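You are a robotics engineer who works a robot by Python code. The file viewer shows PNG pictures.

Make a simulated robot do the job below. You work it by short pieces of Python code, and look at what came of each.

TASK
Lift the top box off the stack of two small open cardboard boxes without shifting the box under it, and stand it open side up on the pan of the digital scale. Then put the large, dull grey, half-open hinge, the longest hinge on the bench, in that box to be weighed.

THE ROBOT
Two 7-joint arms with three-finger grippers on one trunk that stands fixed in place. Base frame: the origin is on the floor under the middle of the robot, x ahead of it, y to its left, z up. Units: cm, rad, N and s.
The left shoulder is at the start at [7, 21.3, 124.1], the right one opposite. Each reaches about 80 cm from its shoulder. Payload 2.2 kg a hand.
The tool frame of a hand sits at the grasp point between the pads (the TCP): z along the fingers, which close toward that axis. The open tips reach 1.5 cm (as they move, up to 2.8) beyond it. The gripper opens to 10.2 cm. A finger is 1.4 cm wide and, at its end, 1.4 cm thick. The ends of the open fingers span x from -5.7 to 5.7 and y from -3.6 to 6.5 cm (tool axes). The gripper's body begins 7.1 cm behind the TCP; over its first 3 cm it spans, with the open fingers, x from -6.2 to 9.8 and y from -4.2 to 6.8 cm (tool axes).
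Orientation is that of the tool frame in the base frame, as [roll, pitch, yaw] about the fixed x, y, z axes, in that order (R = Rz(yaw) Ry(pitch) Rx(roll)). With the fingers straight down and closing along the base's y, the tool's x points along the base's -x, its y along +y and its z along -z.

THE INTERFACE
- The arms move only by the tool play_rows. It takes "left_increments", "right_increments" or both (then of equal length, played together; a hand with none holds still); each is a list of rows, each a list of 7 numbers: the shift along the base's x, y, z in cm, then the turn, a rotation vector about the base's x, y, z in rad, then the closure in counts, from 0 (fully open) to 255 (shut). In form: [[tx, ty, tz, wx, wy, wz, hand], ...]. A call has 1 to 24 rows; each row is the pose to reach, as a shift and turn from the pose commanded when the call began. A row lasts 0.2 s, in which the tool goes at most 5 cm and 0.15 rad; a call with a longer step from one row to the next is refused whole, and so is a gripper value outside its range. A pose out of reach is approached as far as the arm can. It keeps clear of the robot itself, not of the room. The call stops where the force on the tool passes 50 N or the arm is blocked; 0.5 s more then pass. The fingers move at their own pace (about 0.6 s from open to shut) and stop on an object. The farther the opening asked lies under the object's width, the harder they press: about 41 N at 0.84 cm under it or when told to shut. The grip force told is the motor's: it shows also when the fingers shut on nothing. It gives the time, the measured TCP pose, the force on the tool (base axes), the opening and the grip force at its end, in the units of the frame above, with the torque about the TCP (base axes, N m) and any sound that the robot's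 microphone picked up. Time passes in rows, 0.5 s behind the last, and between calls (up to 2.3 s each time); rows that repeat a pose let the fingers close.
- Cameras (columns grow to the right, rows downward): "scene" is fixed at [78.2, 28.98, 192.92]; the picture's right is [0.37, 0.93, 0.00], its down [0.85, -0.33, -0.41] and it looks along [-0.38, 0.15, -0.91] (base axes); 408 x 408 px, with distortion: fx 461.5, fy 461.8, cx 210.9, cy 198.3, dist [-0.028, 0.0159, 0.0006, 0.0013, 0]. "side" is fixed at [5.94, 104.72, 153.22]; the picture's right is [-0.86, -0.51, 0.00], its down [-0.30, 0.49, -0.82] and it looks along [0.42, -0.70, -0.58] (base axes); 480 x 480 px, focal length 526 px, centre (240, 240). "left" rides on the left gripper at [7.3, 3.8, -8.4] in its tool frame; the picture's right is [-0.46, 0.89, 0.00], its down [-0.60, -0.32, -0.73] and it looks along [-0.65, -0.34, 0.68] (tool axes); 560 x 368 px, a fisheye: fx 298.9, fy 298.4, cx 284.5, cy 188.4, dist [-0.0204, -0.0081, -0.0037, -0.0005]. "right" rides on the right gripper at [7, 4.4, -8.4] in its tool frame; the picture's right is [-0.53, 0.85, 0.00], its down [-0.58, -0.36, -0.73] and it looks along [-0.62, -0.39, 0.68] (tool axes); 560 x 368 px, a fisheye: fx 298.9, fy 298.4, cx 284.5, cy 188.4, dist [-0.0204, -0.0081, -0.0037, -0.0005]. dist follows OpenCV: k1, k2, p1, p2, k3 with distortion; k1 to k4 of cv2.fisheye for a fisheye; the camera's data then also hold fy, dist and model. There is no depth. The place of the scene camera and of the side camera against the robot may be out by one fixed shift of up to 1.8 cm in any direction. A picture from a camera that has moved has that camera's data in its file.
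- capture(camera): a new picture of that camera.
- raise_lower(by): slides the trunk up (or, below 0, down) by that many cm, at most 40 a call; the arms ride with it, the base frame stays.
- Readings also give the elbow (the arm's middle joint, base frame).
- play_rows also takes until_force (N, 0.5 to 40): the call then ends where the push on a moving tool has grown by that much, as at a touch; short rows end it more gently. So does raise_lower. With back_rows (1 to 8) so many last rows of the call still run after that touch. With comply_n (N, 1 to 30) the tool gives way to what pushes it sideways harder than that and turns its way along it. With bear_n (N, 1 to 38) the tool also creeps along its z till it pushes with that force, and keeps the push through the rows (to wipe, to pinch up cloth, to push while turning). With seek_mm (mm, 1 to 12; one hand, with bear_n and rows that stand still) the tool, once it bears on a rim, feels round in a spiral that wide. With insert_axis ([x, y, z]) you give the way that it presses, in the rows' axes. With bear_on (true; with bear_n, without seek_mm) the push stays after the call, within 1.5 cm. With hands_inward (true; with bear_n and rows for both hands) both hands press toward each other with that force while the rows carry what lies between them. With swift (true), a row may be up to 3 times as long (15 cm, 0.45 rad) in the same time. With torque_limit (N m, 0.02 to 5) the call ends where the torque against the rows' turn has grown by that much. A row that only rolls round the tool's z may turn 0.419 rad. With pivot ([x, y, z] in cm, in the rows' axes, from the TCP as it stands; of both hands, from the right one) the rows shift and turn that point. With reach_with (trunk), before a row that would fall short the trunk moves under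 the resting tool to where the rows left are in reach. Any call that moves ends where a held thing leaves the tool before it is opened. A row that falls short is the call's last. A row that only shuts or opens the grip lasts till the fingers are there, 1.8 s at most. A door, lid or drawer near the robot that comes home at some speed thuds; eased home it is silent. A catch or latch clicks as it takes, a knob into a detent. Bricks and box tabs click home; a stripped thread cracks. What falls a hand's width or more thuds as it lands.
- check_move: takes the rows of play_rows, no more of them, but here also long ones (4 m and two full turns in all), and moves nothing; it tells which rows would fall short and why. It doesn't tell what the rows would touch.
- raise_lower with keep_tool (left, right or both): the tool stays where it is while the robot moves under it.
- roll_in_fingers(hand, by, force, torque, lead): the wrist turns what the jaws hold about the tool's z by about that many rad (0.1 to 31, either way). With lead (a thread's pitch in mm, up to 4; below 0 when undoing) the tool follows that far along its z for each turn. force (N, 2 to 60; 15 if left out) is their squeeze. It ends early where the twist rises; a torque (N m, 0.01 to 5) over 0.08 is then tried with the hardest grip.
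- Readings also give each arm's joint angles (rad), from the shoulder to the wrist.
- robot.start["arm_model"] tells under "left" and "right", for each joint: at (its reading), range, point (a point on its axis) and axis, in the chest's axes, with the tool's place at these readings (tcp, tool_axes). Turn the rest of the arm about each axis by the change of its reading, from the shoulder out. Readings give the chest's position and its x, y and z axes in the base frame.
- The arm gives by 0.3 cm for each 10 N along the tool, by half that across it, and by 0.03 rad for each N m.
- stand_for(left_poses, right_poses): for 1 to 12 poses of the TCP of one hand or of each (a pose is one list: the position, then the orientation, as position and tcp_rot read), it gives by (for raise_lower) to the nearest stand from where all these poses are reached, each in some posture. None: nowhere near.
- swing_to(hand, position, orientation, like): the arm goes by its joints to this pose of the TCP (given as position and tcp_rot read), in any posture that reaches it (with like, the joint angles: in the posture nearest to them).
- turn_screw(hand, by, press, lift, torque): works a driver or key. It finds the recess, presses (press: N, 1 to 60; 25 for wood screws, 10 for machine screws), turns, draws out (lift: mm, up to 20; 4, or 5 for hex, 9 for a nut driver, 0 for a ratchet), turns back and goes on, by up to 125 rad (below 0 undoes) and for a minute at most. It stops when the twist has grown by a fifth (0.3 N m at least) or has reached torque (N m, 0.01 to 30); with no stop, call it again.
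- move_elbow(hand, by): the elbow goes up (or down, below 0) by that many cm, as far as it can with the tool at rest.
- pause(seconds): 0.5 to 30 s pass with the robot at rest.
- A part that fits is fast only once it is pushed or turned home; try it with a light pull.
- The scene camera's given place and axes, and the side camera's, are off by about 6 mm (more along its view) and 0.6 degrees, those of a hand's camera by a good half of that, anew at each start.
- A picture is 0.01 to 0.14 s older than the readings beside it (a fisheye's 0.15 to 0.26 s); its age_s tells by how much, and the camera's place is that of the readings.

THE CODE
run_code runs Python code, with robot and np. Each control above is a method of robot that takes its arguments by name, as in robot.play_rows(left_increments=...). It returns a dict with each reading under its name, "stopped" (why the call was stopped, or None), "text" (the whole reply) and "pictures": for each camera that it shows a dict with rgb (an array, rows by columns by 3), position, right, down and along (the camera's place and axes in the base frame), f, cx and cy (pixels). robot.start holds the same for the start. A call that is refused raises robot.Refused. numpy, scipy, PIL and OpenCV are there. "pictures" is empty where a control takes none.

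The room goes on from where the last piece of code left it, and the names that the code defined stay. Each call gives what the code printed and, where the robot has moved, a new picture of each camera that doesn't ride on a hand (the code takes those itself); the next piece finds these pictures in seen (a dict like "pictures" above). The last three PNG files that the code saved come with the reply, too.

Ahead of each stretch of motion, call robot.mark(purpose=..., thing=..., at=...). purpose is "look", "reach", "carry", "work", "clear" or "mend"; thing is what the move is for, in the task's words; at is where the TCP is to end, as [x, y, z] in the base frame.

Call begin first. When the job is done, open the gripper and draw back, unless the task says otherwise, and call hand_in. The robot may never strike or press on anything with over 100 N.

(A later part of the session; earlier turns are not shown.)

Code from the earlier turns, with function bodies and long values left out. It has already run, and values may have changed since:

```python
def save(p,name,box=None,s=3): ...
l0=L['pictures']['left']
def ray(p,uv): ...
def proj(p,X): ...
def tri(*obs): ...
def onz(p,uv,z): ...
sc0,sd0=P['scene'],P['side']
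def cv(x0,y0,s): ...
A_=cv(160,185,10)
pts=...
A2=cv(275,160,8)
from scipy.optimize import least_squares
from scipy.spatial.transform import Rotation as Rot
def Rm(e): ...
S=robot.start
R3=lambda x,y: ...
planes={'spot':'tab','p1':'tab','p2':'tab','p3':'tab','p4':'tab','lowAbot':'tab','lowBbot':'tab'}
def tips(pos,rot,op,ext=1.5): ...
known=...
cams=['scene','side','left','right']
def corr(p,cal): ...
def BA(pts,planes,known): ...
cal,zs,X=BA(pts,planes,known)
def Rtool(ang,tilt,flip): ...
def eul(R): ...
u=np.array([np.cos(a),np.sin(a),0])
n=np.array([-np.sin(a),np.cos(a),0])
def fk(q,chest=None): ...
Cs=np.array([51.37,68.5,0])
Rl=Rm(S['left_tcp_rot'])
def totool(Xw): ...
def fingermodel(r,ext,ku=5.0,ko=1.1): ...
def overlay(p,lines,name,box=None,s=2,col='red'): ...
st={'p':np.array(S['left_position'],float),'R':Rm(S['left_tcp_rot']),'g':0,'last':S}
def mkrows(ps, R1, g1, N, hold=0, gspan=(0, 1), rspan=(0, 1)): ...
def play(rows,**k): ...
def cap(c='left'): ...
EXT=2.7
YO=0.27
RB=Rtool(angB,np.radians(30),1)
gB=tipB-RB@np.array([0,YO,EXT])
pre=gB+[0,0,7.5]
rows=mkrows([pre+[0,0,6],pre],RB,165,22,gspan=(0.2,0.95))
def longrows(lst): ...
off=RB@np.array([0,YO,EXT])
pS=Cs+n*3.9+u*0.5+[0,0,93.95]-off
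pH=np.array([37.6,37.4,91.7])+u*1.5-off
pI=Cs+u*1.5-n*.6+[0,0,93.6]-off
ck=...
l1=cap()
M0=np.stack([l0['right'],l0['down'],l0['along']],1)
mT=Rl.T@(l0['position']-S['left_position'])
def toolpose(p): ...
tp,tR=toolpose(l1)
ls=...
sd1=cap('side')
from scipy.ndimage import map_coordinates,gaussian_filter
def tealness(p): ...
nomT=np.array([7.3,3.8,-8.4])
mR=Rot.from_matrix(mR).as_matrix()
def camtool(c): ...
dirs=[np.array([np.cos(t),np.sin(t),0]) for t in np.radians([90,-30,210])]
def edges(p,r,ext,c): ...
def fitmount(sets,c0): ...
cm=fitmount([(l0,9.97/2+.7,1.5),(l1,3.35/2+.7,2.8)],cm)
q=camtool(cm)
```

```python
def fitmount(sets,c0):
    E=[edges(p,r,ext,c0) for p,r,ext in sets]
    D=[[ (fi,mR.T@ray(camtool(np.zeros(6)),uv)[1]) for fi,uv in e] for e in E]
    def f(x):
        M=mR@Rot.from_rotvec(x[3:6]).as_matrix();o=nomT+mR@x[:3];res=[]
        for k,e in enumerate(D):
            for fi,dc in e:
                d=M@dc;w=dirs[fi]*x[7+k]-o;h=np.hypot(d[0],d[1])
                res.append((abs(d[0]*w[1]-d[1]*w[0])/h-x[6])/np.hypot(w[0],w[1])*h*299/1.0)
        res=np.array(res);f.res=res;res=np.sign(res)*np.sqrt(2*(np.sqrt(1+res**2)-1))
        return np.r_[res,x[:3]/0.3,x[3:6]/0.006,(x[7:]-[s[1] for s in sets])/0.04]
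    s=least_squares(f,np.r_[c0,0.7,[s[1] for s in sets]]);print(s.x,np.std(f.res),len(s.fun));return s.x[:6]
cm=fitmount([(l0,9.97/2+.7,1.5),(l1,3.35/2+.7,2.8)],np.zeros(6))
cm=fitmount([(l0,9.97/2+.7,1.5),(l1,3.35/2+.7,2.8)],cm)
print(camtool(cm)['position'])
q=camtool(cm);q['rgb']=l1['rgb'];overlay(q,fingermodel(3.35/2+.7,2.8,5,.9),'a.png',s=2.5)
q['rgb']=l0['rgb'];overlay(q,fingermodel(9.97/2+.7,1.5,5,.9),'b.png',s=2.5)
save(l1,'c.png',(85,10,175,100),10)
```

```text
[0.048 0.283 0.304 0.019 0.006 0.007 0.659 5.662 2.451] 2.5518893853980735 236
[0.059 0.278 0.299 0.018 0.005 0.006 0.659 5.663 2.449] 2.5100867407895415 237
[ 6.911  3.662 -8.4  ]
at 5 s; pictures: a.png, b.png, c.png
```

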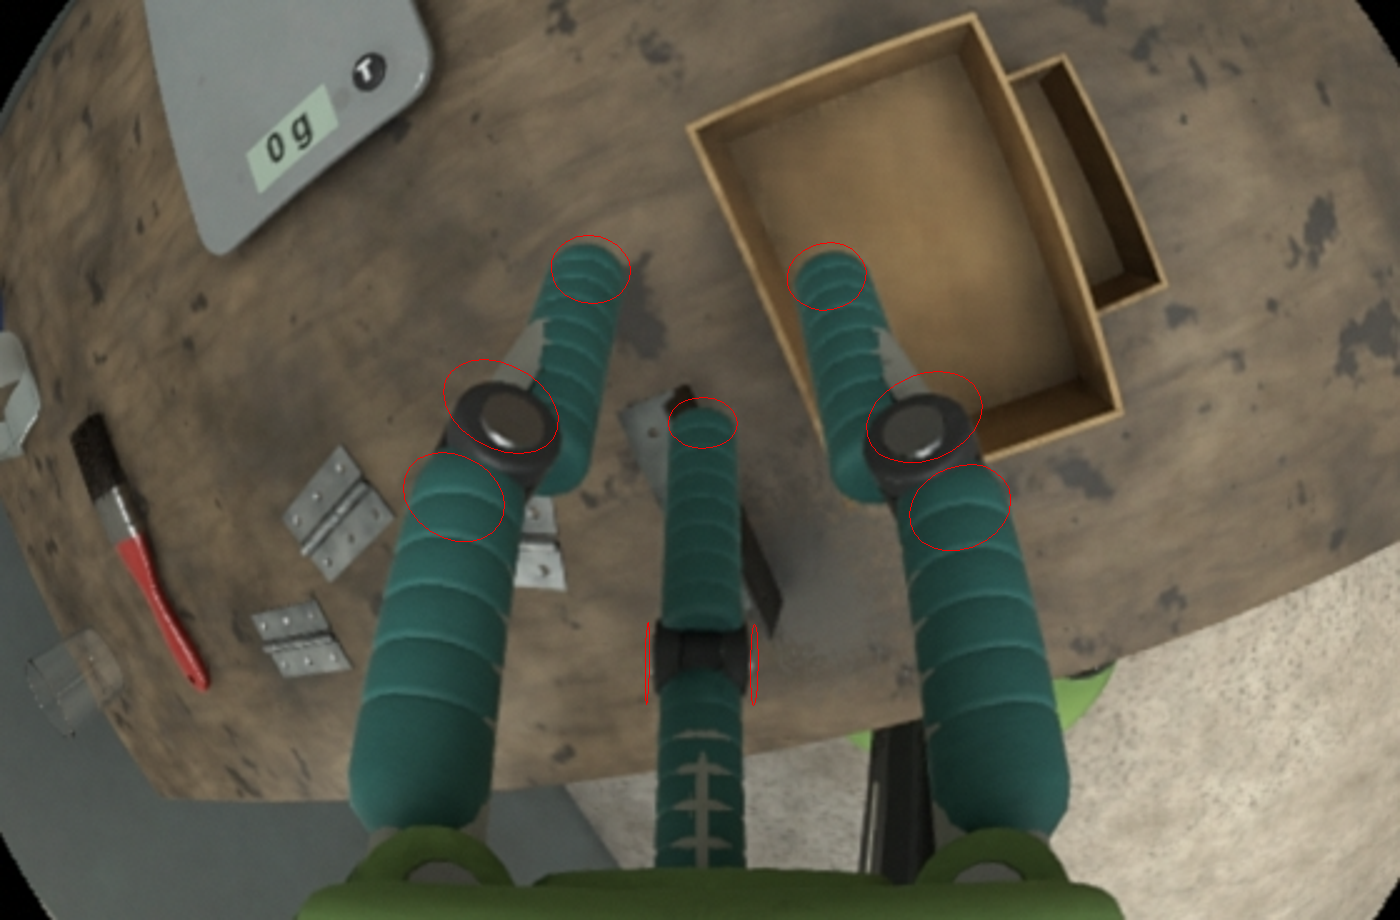

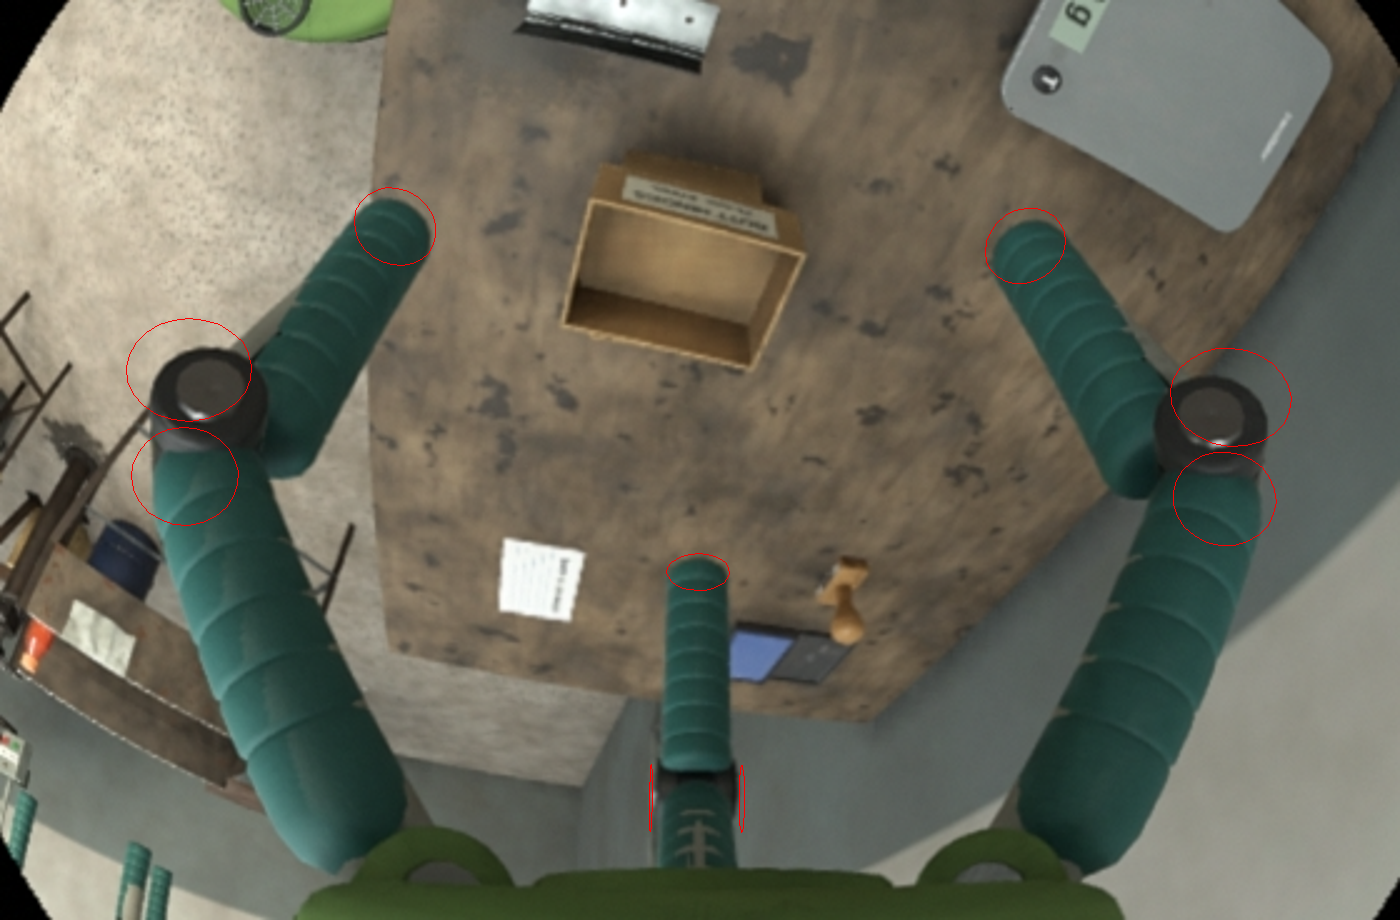

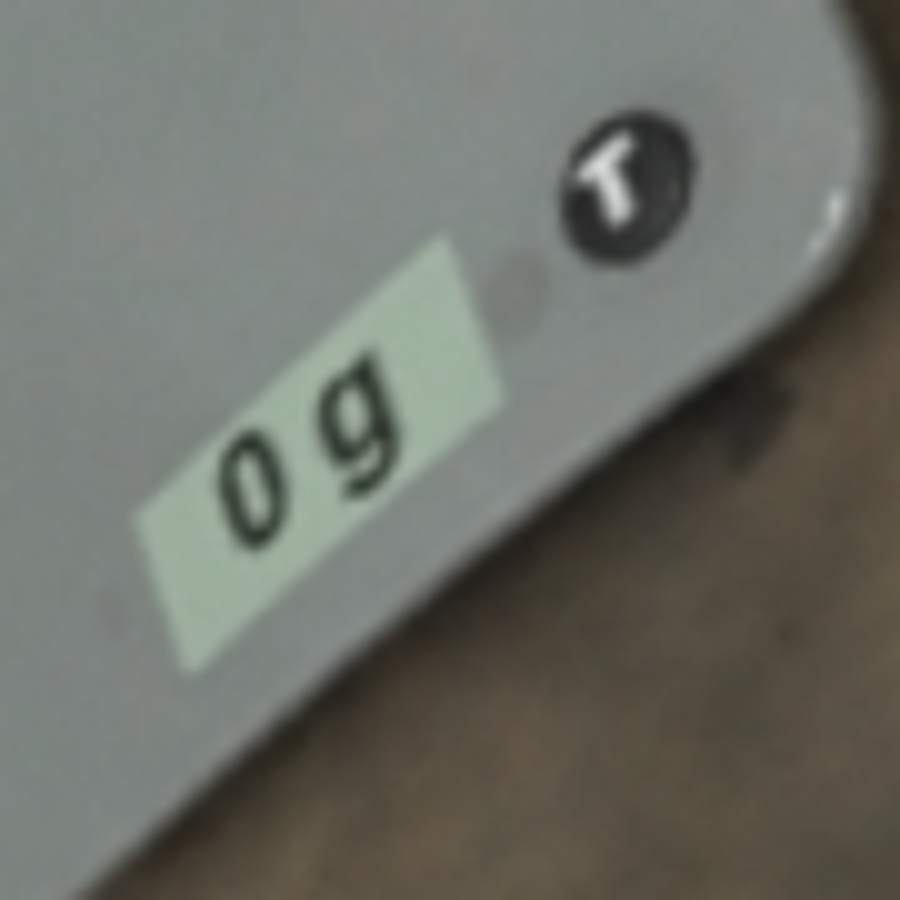

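```python
def asview(p,pos,R):
    # hand picture placed by the tool pose and nominal mount (in place)
    p.setdefault('rep',{k:p[k].copy() for k in('position','right','down','along')})
    p['tp']=np.array(pos,float);p['tR']=R;p['position']=p['tp']+R@nomT;p['right'],p['down'],p['along']=(R@mR).T;p['dv']=np.zeros(6);return p
def nowpose():
    r=st['last'];return (np.array(r['left_position'])+st['p'])/2,Rot.from_matrix([Rm(r['left_tcp_rot']),st['R']]).mean().as_matrix()
asview(l0,S['left_position'],Rl);asview(l1,*nowpose())
D1=cv(235,0,5);D2=cv(85,10,10)
for k,uv in {'B':D1(207,259),'C':D1(771,34),'D':D1(1062,823),'hole':D1(131,864),'hFlat2':D1(62,824),'hTop1':D1(367,1279),'d1':D2(506,403),'d2':D2(443,232),'d3':D2(132,515),'d4':D2(188,680)}.items(): pts[k].append((l1,uv))
pts['lowC']=[(sc0,A_(467,1083)),(l1,D1(950,115))];pts['lowD']=[(sc0,A_(123,957)),(l1,D1(1153,568))]
planes.update({'lowC':'low','lowD':'low','Abot':'low','Bbot':'low'})
def corr(p,cal,dv=None):
    c=cal[p['cam']].copy();M=np.stack([p['right'],p['down'],p['along']],1)
    if 'dv' in p: c=c+(p['dv'] if dv is None else dv)
    q=dict(p);q['position']=p['position']+M@c[:3]+(cal['shift'] if p['cam'] in('scene','side') else 0)
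    M2=M@Rot.from_rotvec(c[3:]).as_matrix();q['right'],q['down'],q['along']=M2.T
    return q
fsets=[(l0,9.97/2+.7,1.5),(l1,3.45/2+.7,2.8)]
FE=[(k,fi,mR.T@ray(camtool(np.zeros(6)),uv)[1]) for k,s in enumerate(fsets) for fi,uv in edges(*s,cm)]
FEk=np.array([e[0] for e in FE]);FEd=np.array([dirs[e[1]] for e in FE]);FEr=np.array([e[2] for e in FE])
def fres(c,fp):
    M=mR@Rot.from_rotvec(c[3:6]).as_matrix();o=nomT+mR@c[:3];d=FEr@M.T;w=FEd*fp[1+FEk][:,None]-o;h=np.hypot(d[:,0],d[:,1])
    res=(abs(d[:,0]*w[:,1]-d[:,1]*w[:,0])/h-fp[0])/np.hypot(w[:,0],w[:,1])*h*299
    return np.r_[np.tanh(res/1.5)*1.5/1.5,(fp[1:]-[s[1] for s in fsets])/0.04]
def BA(pts,planes,known,init=None):
    ks=list(pts);pl=sorted(set(planes.values()))
    X0=np.array([tri(*[(corr(p,cal),uv) for p,uv in pts[k]])[0] for k in ks])
    z0=[np.mean([X0[ks.index(k)][2] for k in planes if planes[k]==n_]) for n_ in pl]
    views={}
    for i,k in enumerate(ks):
        for p,uv in pts[k]: views.setdefault(id(p),[p,[],[]]);views[id(p)][1].append(i);views[id(p)][2].append(uv)
    hv=[i for i,v in views.items() if 'dv' in v[0]];o1=30+len(pl);o2=o1+6*len(hv)
    def un(x):
        c={c:x[6*i:6*i+6] for i,c in enumerate(cams)};c['shift']=x[24:27]
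        return c,dict(zip(pl,x[30:o1])),x[o2:].reshape(-1,3),dict(zip(hv,x[o1:o2].reshape(-1,6)))
    def f(x):
        c_,zs,X,dv=un(x);r=[fres(c_['left'],x[27:30])]
        for i,(p,ii,uv) in views.items(): r.append(((proj(corr(p,c_,dv.get(i)),X[ii])-np.array(uv))/0.45).ravel())
        for d in dv.values(): r.append(d/np.array([.08]*3+[.002]*3))
        for p,uv,Y in known: r.append((proj(corr(p,c_),Y)[0]-uv)/1.0)
        r.append([(X[ks.index(k)][2]-zs[n_])/0.03 for k,n_ in planes.items()])
        for c in cams:
            s=1 if c in('scene','side') else .55
            r.append(c_[c]/np.array([.4,.4,.7,.008,.008,.008])/s)
        r.append(c_['shift']/0.9)
        return np.concatenate(r)
    s=least_squares(f,np.r_[np.concatenate([cal[c] for c in cams]),cal['shift'],.67,[s[1] for s in fsets],z0,np.zeros(6*len(hv)),X0.ravel()],loss='soft_l1',f_scale=2)
    c_,zs,X,dv=un(s.x);print('cost',s.cost,len(s.fun),'max',abs(s.fun).max(),s.x[27:30])
    for i,d in dv.items(): views[i][0]['dv']=d;print('dv',d)
    return c_,zs,dict(zip(ks,X))
cal,zs,X=BA(pts,planes,known)
print(cal,zs,camtool(cal['left'])['position'])
for k in X: print(k,X[k],round(X[k]@u,2),round(X[k]@n,2))
```

```text
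cost 48.46640748246311 470 max 1.5435362185081203 [0.655 5.73  2.483]
dv [ 0.025 -0.047 -0.032  0.001 -0.001  0.002]
dv [ 0.031 -0.067 -0.104 -0.001  0.002 -0.003]
{'scene': array([-0.367, -0.026,  0.847, -0.005, -0.008,  0.005]), 'side': array([-0.157, -0.01 ,  0.083, -0.   ,  0.001, -0.004]), 'left': array([ 0.059,  0.066,  0.148, -0.001,  0.005,  0.   ]), 'right': array([-0.024, -0.058, -0.062,  0.001, -0.001, -0.   ]), 'shift': array([-0.456, -1.335, -1.349])} {'low': np.float64(94.35702966333326), 'rim': np.float64(98.8041899483394), 'scale': np.float64(91.65767515890373), 'tab': np.float64(89.98904801889752)} [ 7.137  3.781 -8.347]
A [42.722 34.186 98.81 ] 54.38 -6.04
B [50.294 41.771 98.801] 65.1 -6.03
C [55.77  36.28  98.794] 65.09 -13.78
D [48.178 28.8   98.811] 54.43 -13.7
Abot [42.675 34.155 94.361] 54.33 -6.02
Bbot [50.252 41.96  94.357] 65.2 -5.86
lowAbot [43.983 34.467 89.989] 55.47 -6.73
lowBbot [49.139 40.412 89.994] 63.32 -6.17
hTop1 [34.067 33.884 93.254] 48.05 -0.13
hTop2 [41.034 40.911 93.271] 57.94 -0.09
hFlat2 [38.742 43.223 89.867] 57.96 3.17
hole [38.654 41.503 90.136] 56.68 2.01
spot [43.04  44.985 89.983] 62.24 1.37
T [49.163 58.468 91.75 ] 76.11 6.58
d1 [46.587 59.386 91.655] 74.93 9.05
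d2 [48.287 61.089 91.663] 77.34 9.05
d3 [44.043 65.361 91.659] 77.36 15.07
d4 [42.339 63.635 91.657] 74.93 15.06
sspot [47.136 70.876 91.657] 83.45 16.79
logo1 [59.171 73.313 91.653] 93.68 10.0
logo2 [56.153 76.369 91.66 ] 93.71 14.3
p1 [69.622  4.968 89.986] 52.74 -45.72
p2 [84.402  1.861 89.993] 61.0 -58.37
p3 [79.263 -3.879 89.989] 53.3 -58.79
p4 [74.808 10.681 89.989] 60.45 -45.35
lowC [57.19  33.278 94.352] 63.97 -16.91
lowD [52.12  27.473 94.357] 56.28 -17.43
at 5 s; pictures: none, as the robot has not moved
```

```python
RB=Rtool(np.radians(44.9),np.radians(30),1)
tipB=(X['A']+X['B'])/2+u*0.5+[0,0,-2.2]
gB=tipB-RB@np.array([0,YO,EXT]);print(gB)
robot.mark(purpose='reach',thing='top box',at=[float(v) for v in gB])
r=play(mkrows([gB],RB,178,6))
l2=asview(cap(),*nowpose());print(l2['rep']['position']-l2['position'])
ls=[np.array([X[k] for k in 'ABCDA']),np.array([X['hTop1'],X['hTop2']]),np.array([X['lowC'],X['lowD']])]
overlay(corr(l2,cal),ls,'a.png',s=2.5)
save(cap('side'),'b.png',(185,160,315,310),7)
```

```text
[45.715 37.57  98.944]
time: 6.7
left_position: [45.92, 37.38, 99.04]
left_tcp_rot: [3.141, -0.52, 0.788]
left_contact_force: [0.1, -0.3, -0.1]
left_torque: [-0.01, -0.03, 0.03]
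left_opening: 2.75
left_gripper_force: 0.1
left_joint angles: [-0.827, 2.183, 0.377, 2.129, 1.065, -1.058, -1.124]
left_elbow: [21.94, 45.28, 134.23]
left joints allow a turn about the tool's z of: [2.094, -4.189]
trunk travel left (down, up): [-77.8, 16.2]
chest position: [-0.18, -0.01, 124.01]
chest axes: [[1.0, 0.0, 0.0], [0.0, 1.0, 0.0], [0.0, 0.0, 1.0]]
stopped None cmd [45.715 37.57  98.944] [ 3.142 -0.524  0.784]
[ 0.223  0.054 -0.134]
at 7 s; pictures: scene, side, a.png, b.png
```

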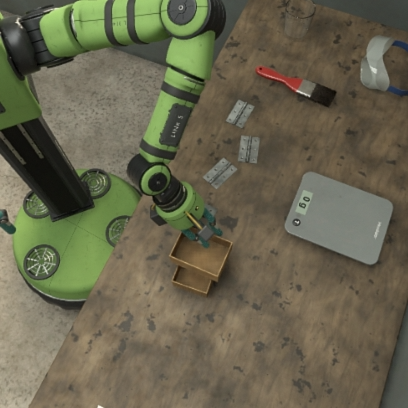

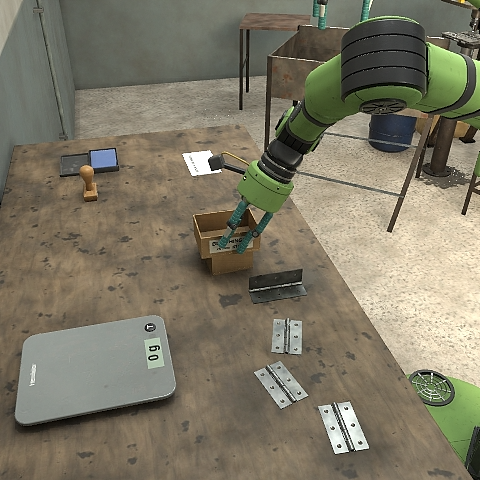

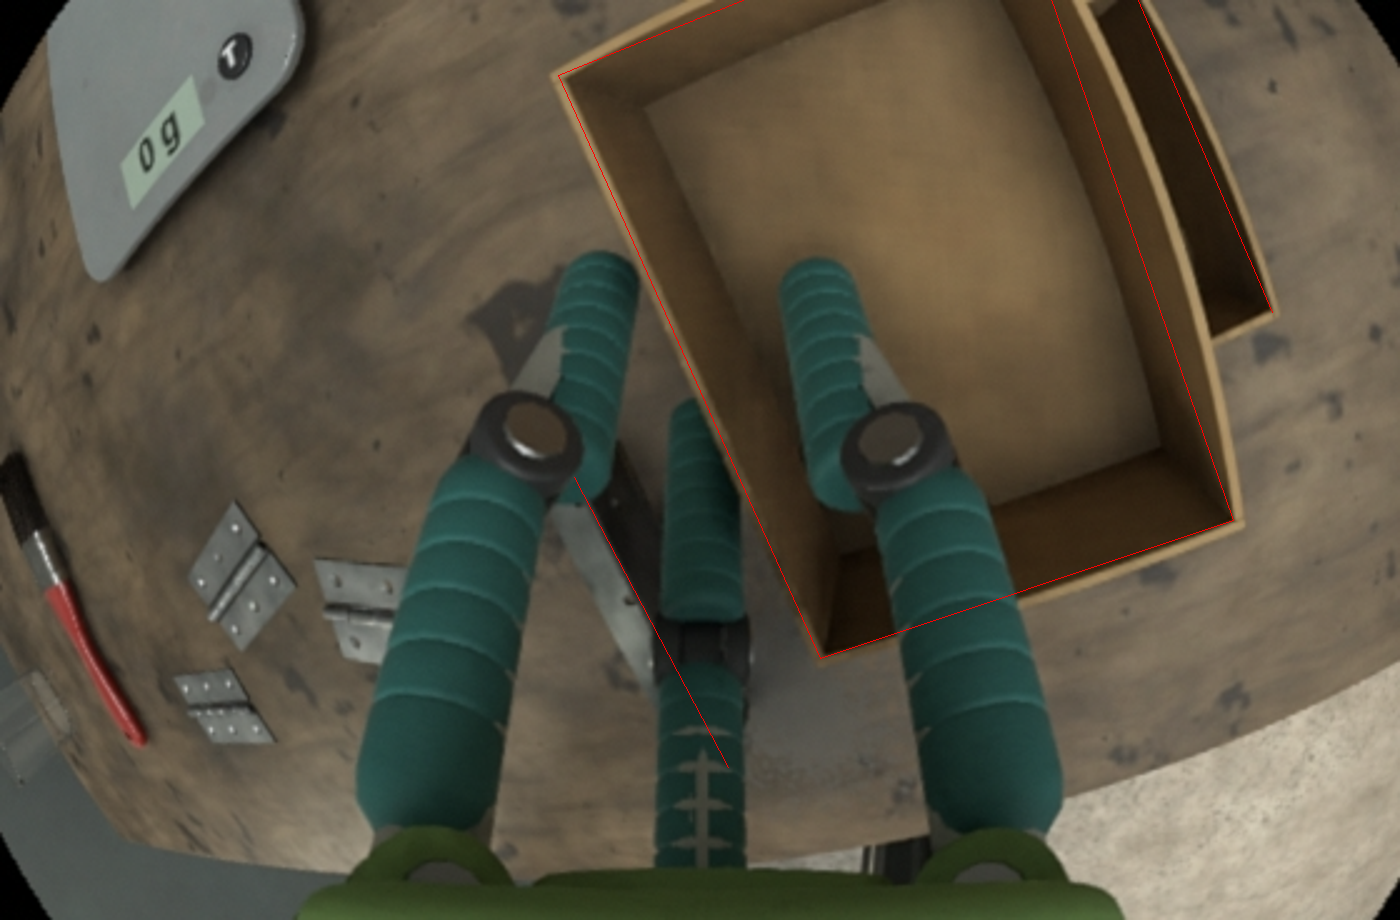

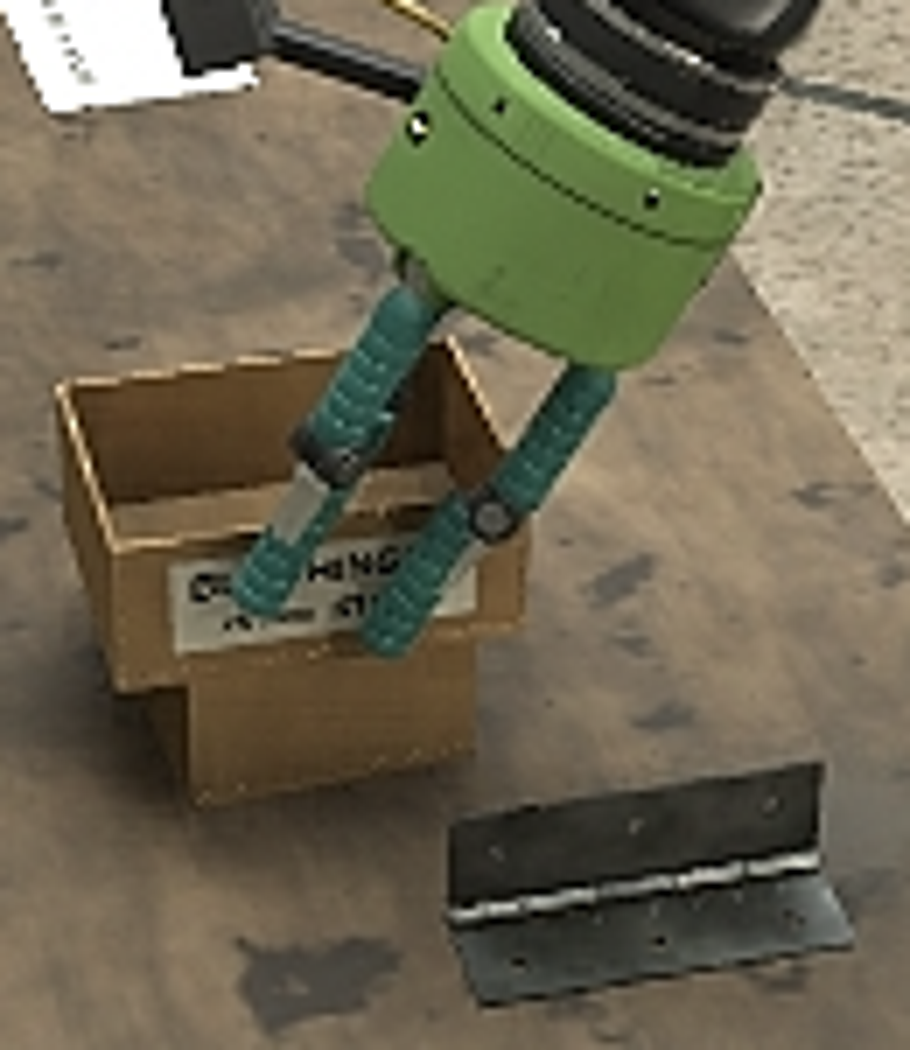

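```python
E_=cv(0,0,2.5)
for k,uv in {'A':E_(823,659),'B':E_(557,76),'D':E_(1238,523)}.items():
    pts[k].append((l2,uv));w=onz(corr(l2,cal),uv,zs['rim']);print(k,w,(w-l2['tp'])@l2['tR'])
robot.mark(purpose='reach',thing='top box',at=[float(v) for v in gB+n*0.13])
d=[float(v) for v in n*0.13]+[0,0,0]
r=play([d+[g] for g in (200,220,234,249,249)])
l3=asview(cap(),*nowpose())
def dense(P_,k=12): P_=np.array(P_);return np.concatenate([np.linspace(P_[i],P_[i+1],k) for i in range(len(P_)-1)])
overlay(corr(l3,cal),[dense(l) for l in ls],'a.png',s=2.5)
save(cap('side'),'b.png',(185,160,315,310),7)
```

```text
A [42.73 34.14 98.8 ] [-4.033  0.174 -2.097]
B [50.29 41.8  98.8 ] [5.297 0.106 3.267]
D [48.18 28.69 98.8 ] [-4.036  7.881 -2.097]
time: 8.5
left_position: [45.67, 37.5, 99.09]
left_tcp_rot: [-3.14, -0.527, 0.786]
left_contact_force: [-0.1, -0.6, 0.7]
left_mean force: [0.12, -0.17, 0.38]
left_torque: [-0.07, -0.01, -0.01]
left_opening: 0.37
left_gripper_force: 27.2
left_joint angles: [-0.824, 2.182, 0.374, 2.136, 1.054, -1.065, -1.117]
left_elbow: [22.12, 45.53, 134.52]
left joints allow a turn about the tool's z of: [2.094, -4.189]
trunk travel left (down, up): [-77.8, 16.2]
chest position: [-0.2, -0.01, 124.01]
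chest axes: [[1.0, 0.0, 0.0001], [0.0, 1.0, 0.0], [-0.0001, 0.0, 1.0]]
stopped None cmd [45.623 37.662 98.944] [ 3.142 -0.524  0.784]
at 9 s; pictures: scene, side, a.png, b.png
```

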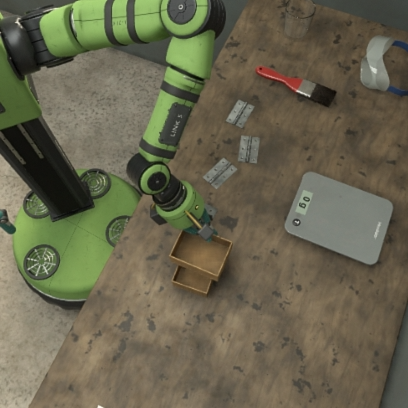

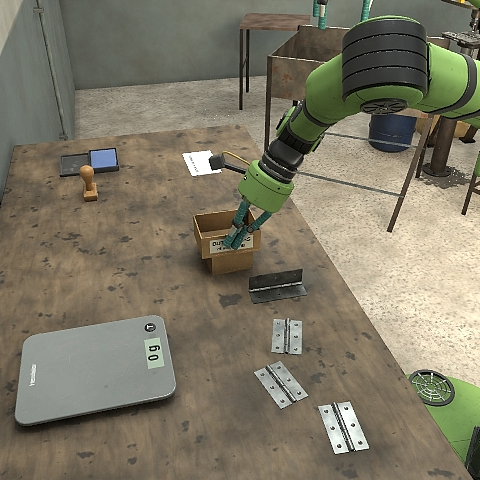

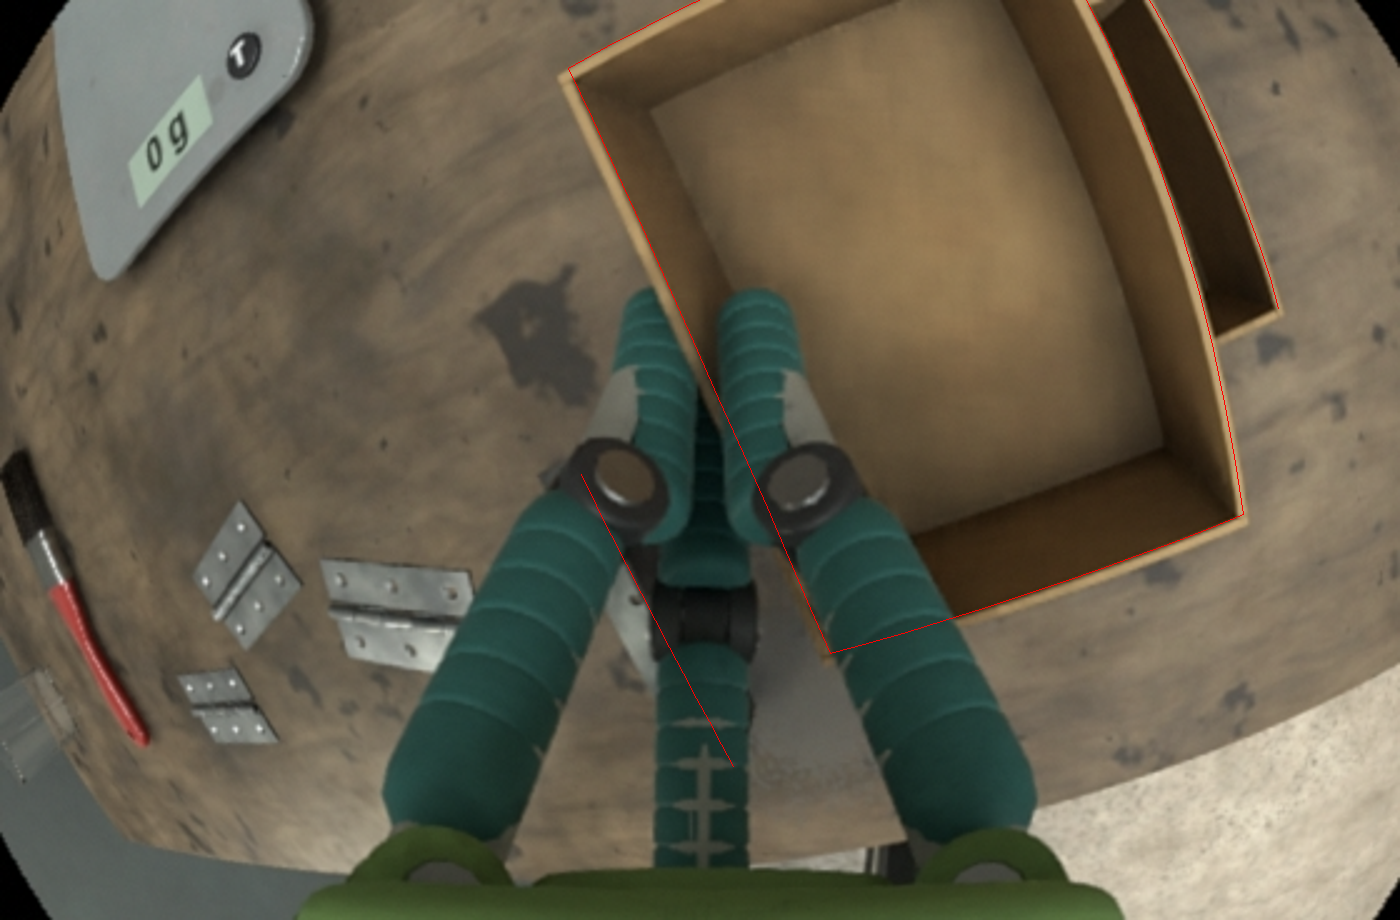

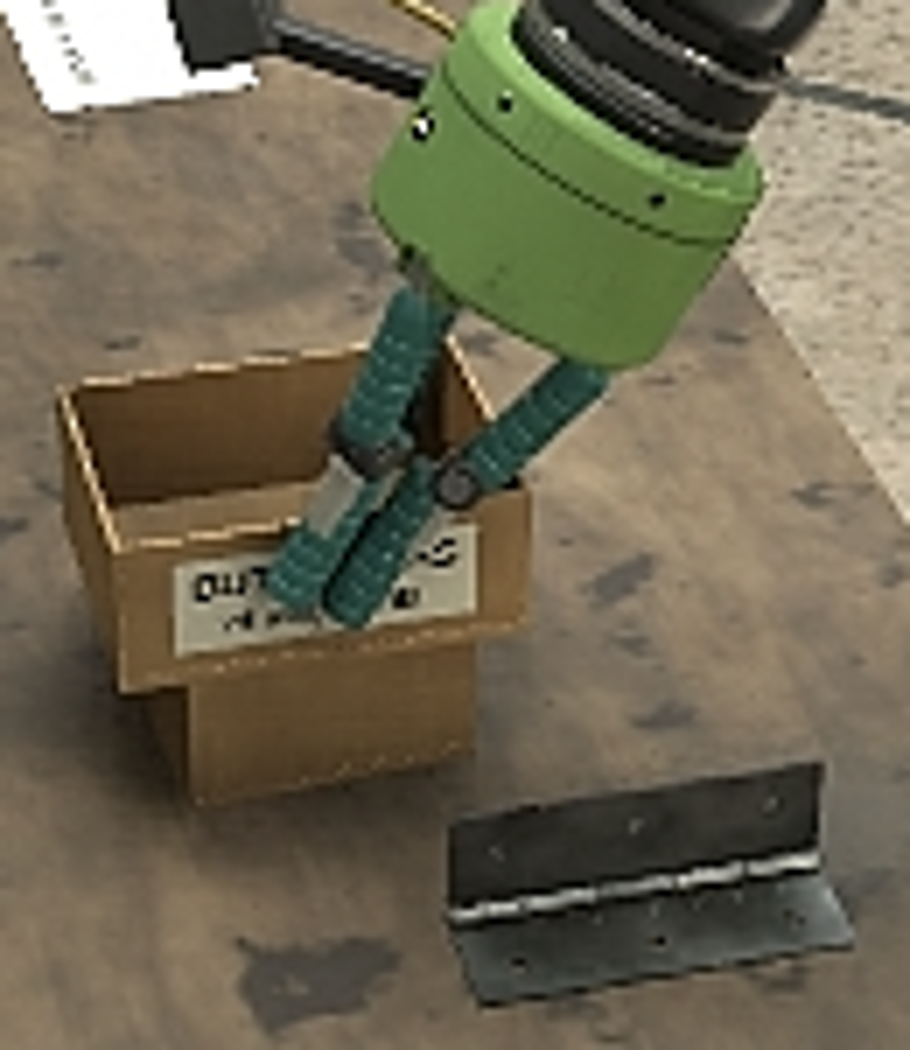

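```python
scC=[onz(corr(sc0,cal),A2(*q),zs['scale']) for q in [(245,72),(962,338),(808,860),(58,560)]];Cs=np.mean(scC,0);print(Cs,Cs@u,Cs@n)
Bc=np.mean([X[k] for k in 'ABCD'],0)
shift=np.r_[(Cs-Bc)[:2],zs['scale']-zs['low']]
g0=st['p'].copy();pS=g0+shift;Z=np.array([0,0,1.])
rows=mkrows([g0+4*Z,g0+7*Z,pS+9*Z,pS+5*Z,pS+1.2*Z],RB,249,16)
print(np.array(rows)[:,:3]);ck=robot.check_move(left_increments=rows)['text'];print(ck)
if ck.startswith('every'):
    robot.mark(purpose='carry',thing='top box',at=[float(v) for v in pS])
    r=play(rows)
    l4=asview(cap(),*nowpose());print(l4['rep']['position']-l4['position'])
    bx=np.array([X[k] for k in 'ABCDA'])+st['p']-g0
    ls2=[dense(bx),dense(scC+scC[:1]),np.array([X[k] for k in ['d1','d2','d3','d4','d1']])]
    overlay(corr(l4,cal),ls2,'a.png',s=2.5)
    overlay(corr(cap('side'),cal),ls2+[bx-4.44*Z],'b.png',(5,260,185,435),6)
```

```text
[51.375 68.362 91.66 ] 84.66719821232422 12.011976445406482
[[ 0.005  0.076  1.218]
 [ 0.056  0.871  2.683]
 [ 0.172  2.666  3.747]
 [ 0.323  5.005  4.418]
 [ 0.495  7.678  4.838]
 [ 0.682 10.577  5.073]
 [ 0.878 13.619  5.151]
 [ 1.079 16.73   5.087]
 [ 1.279 19.835  4.884]
 [ 1.474 22.859  4.541]
 [ 1.658 25.725  4.044]
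 [ 1.827 28.345  3.369]
 [ 1.973 30.603  2.46 ]
 [ 2.081 32.282  1.219]
 [ 2.129 33.024 -0.282]
 [ 2.134 33.103 -1.499]]
every row is in reach
time: 12.2
left_position: [47.84, 70.73, 97.41]
left_tcp_rot: [-3.14, -0.525, 0.786]
left_contact_force: [-0.4, 0.1, 0.6]
left_torque: [-0.01, 0.03, 0.0]
left_opening: 0.29
left_gripper_force: 27.2
left_joint angles: [-1.119, 1.932, 0.429, 0.958, 1.901, -0.625, -2.667]
left_elbow: [18.72, 49.17, 126.87]
left joints allow a turn about the tool's z of: [0.349, -6.109]
trunk travel left (down, up): [-77.8, 16.2]
chest position: [-0.17, 0.01, 124.06]
chest axes: [[1.0, 0.0, -0.0001], [0.0, 1.0, -0.0002], [0.0001, 0.0002, 1.0]]
stopped None cmd [47.757 70.765 97.445] [ 3.142 -0.524  0.784]
[0.234 0.11  0.049]
at 12 s; pictures: scene, side, a.png, b.png
```

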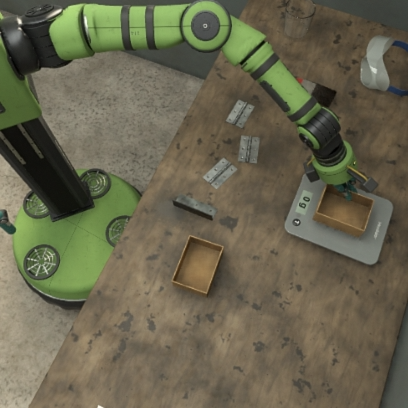

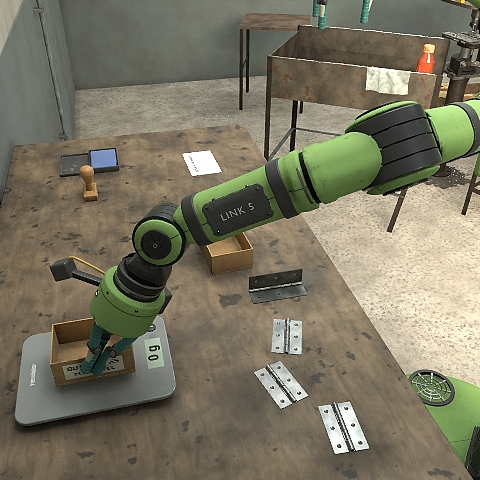

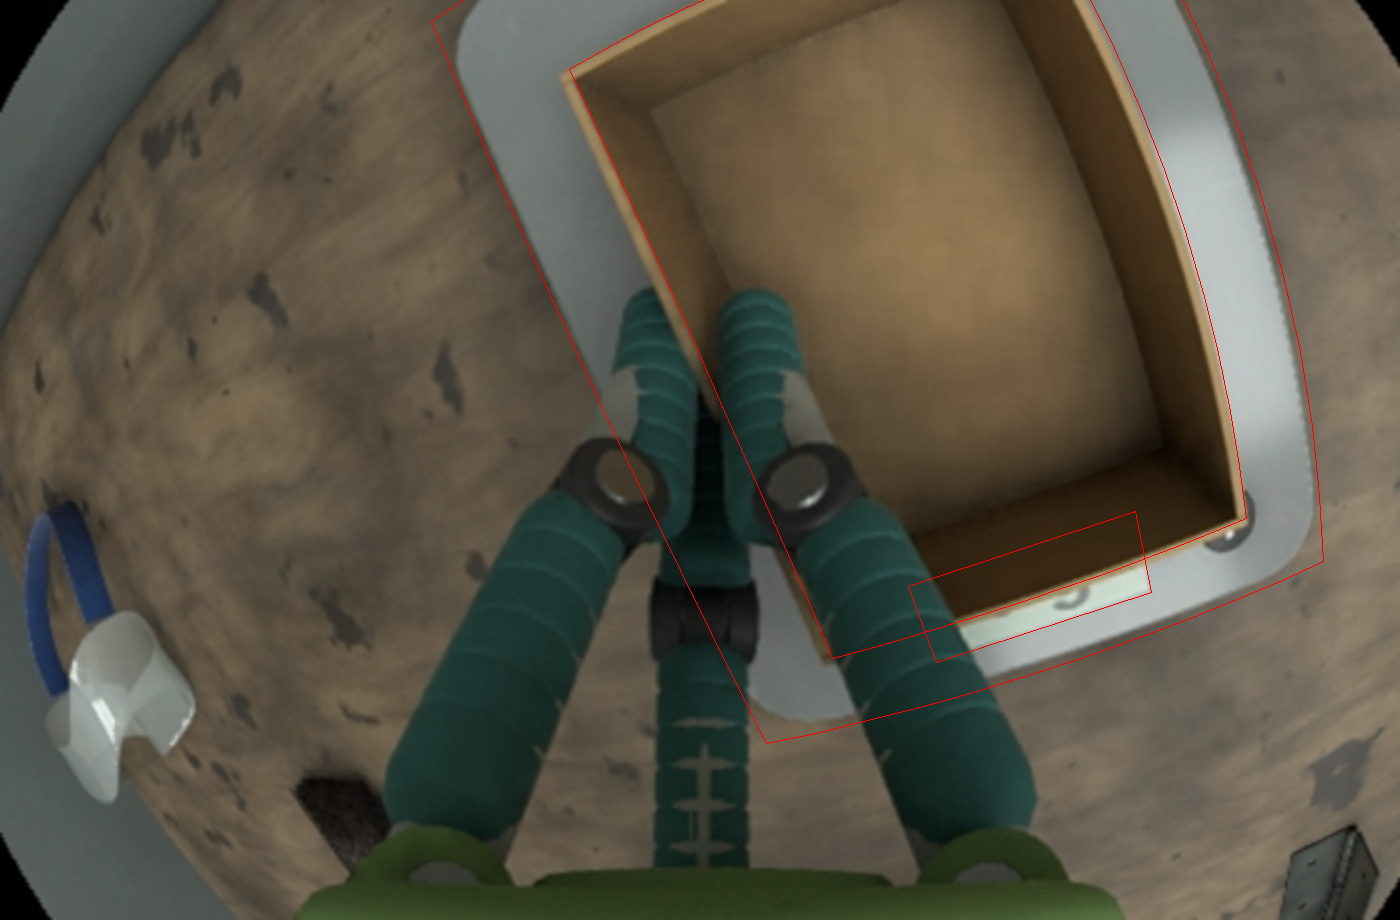

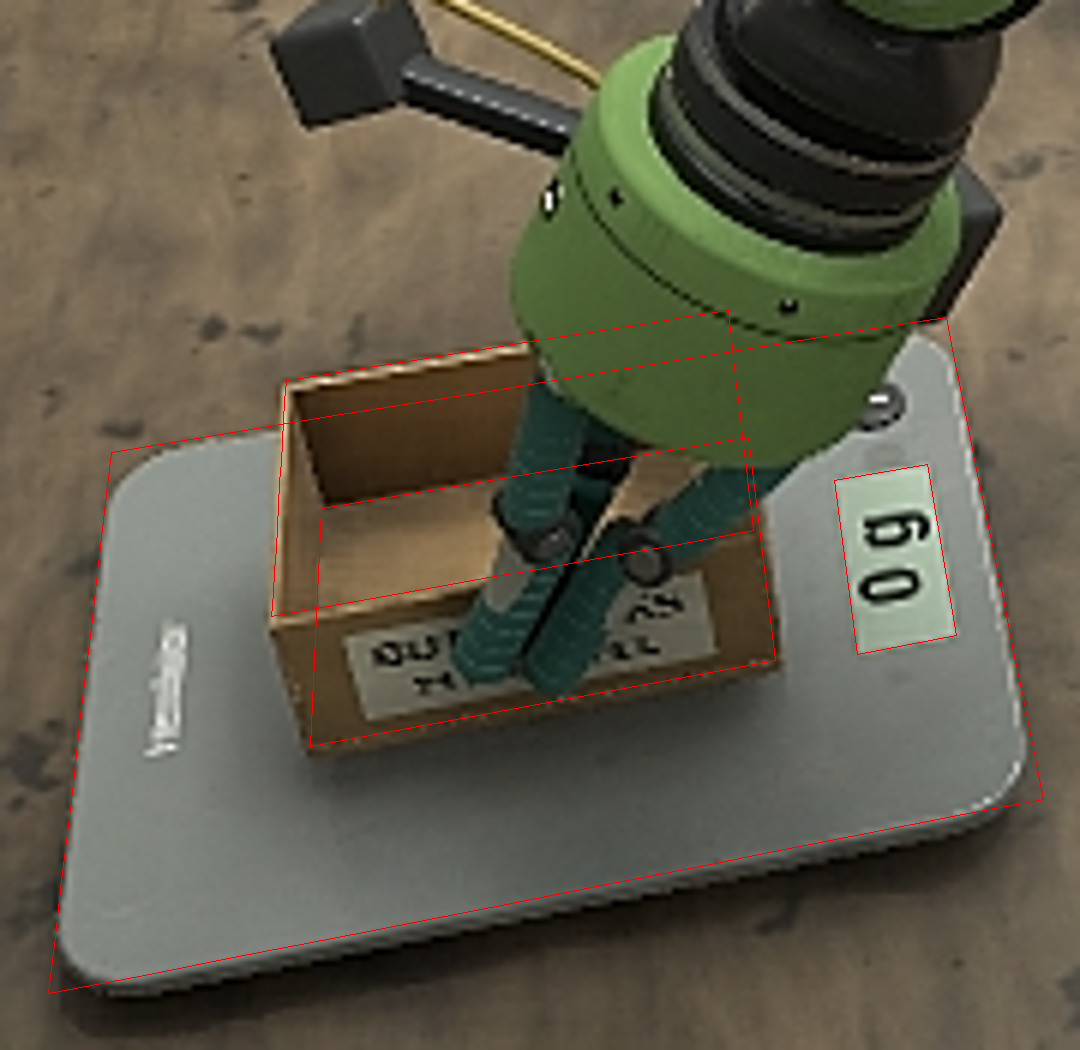

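```python
robot.mark(purpose='carry',thing='top box',at=[float(v) for v in pS])
r=play([[0,0,-z,0,0,0,249] for z in (0.4,0.75,1.0,1.15,1.28)],until_force=2.0)
l5=asview(cap(),*nowpose());save(l5,'a.png',None,2.5)
save(cap('side'),'b.png',(5,260,185,435),6)
```

```text
time: 14.1
left_position: [47.93, 70.64, 96.4]
left_tcp_rot: [3.141, -0.525, 0.786]
left_contact_force: [0.7, 0.9, 0.6]
left_torque: [0.0, -0.04, -0.01]
left_opening: 0.29
left_gripper_force: 27.6
left_joint angles: [-1.164, 1.937, 0.44, 0.953, 1.915, -0.593, -2.662]
left_elbow: [19.04, 49.05, 126.3]
left joints allow a turn about the tool's z of: [0.349, -6.109]
trunk travel left (down, up): [-77.8, 16.2]
chest position: [-0.19, -0.01, 124.06]
chest axes: [[1.0, 0.0, 0.0001], [0.0, 1.0, 0.0], [-0.0001, 0.0, 1.0]]
stopped in row 5 (left hand): the force on the tool changed by as much as was asked; the commanded pose now lies on the row's line, as far along as the tool got
stopped stopped in row 5 (left hand): the force on the tool changed by as much as was asked; the commanded pose now lies on the row's line, as far along as the tool got cmd [47.93 70.64 96.4 ] [ 3.141 -0.525  0.786]
at 14 s; pictures: scene, side, a.png, b.png
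```

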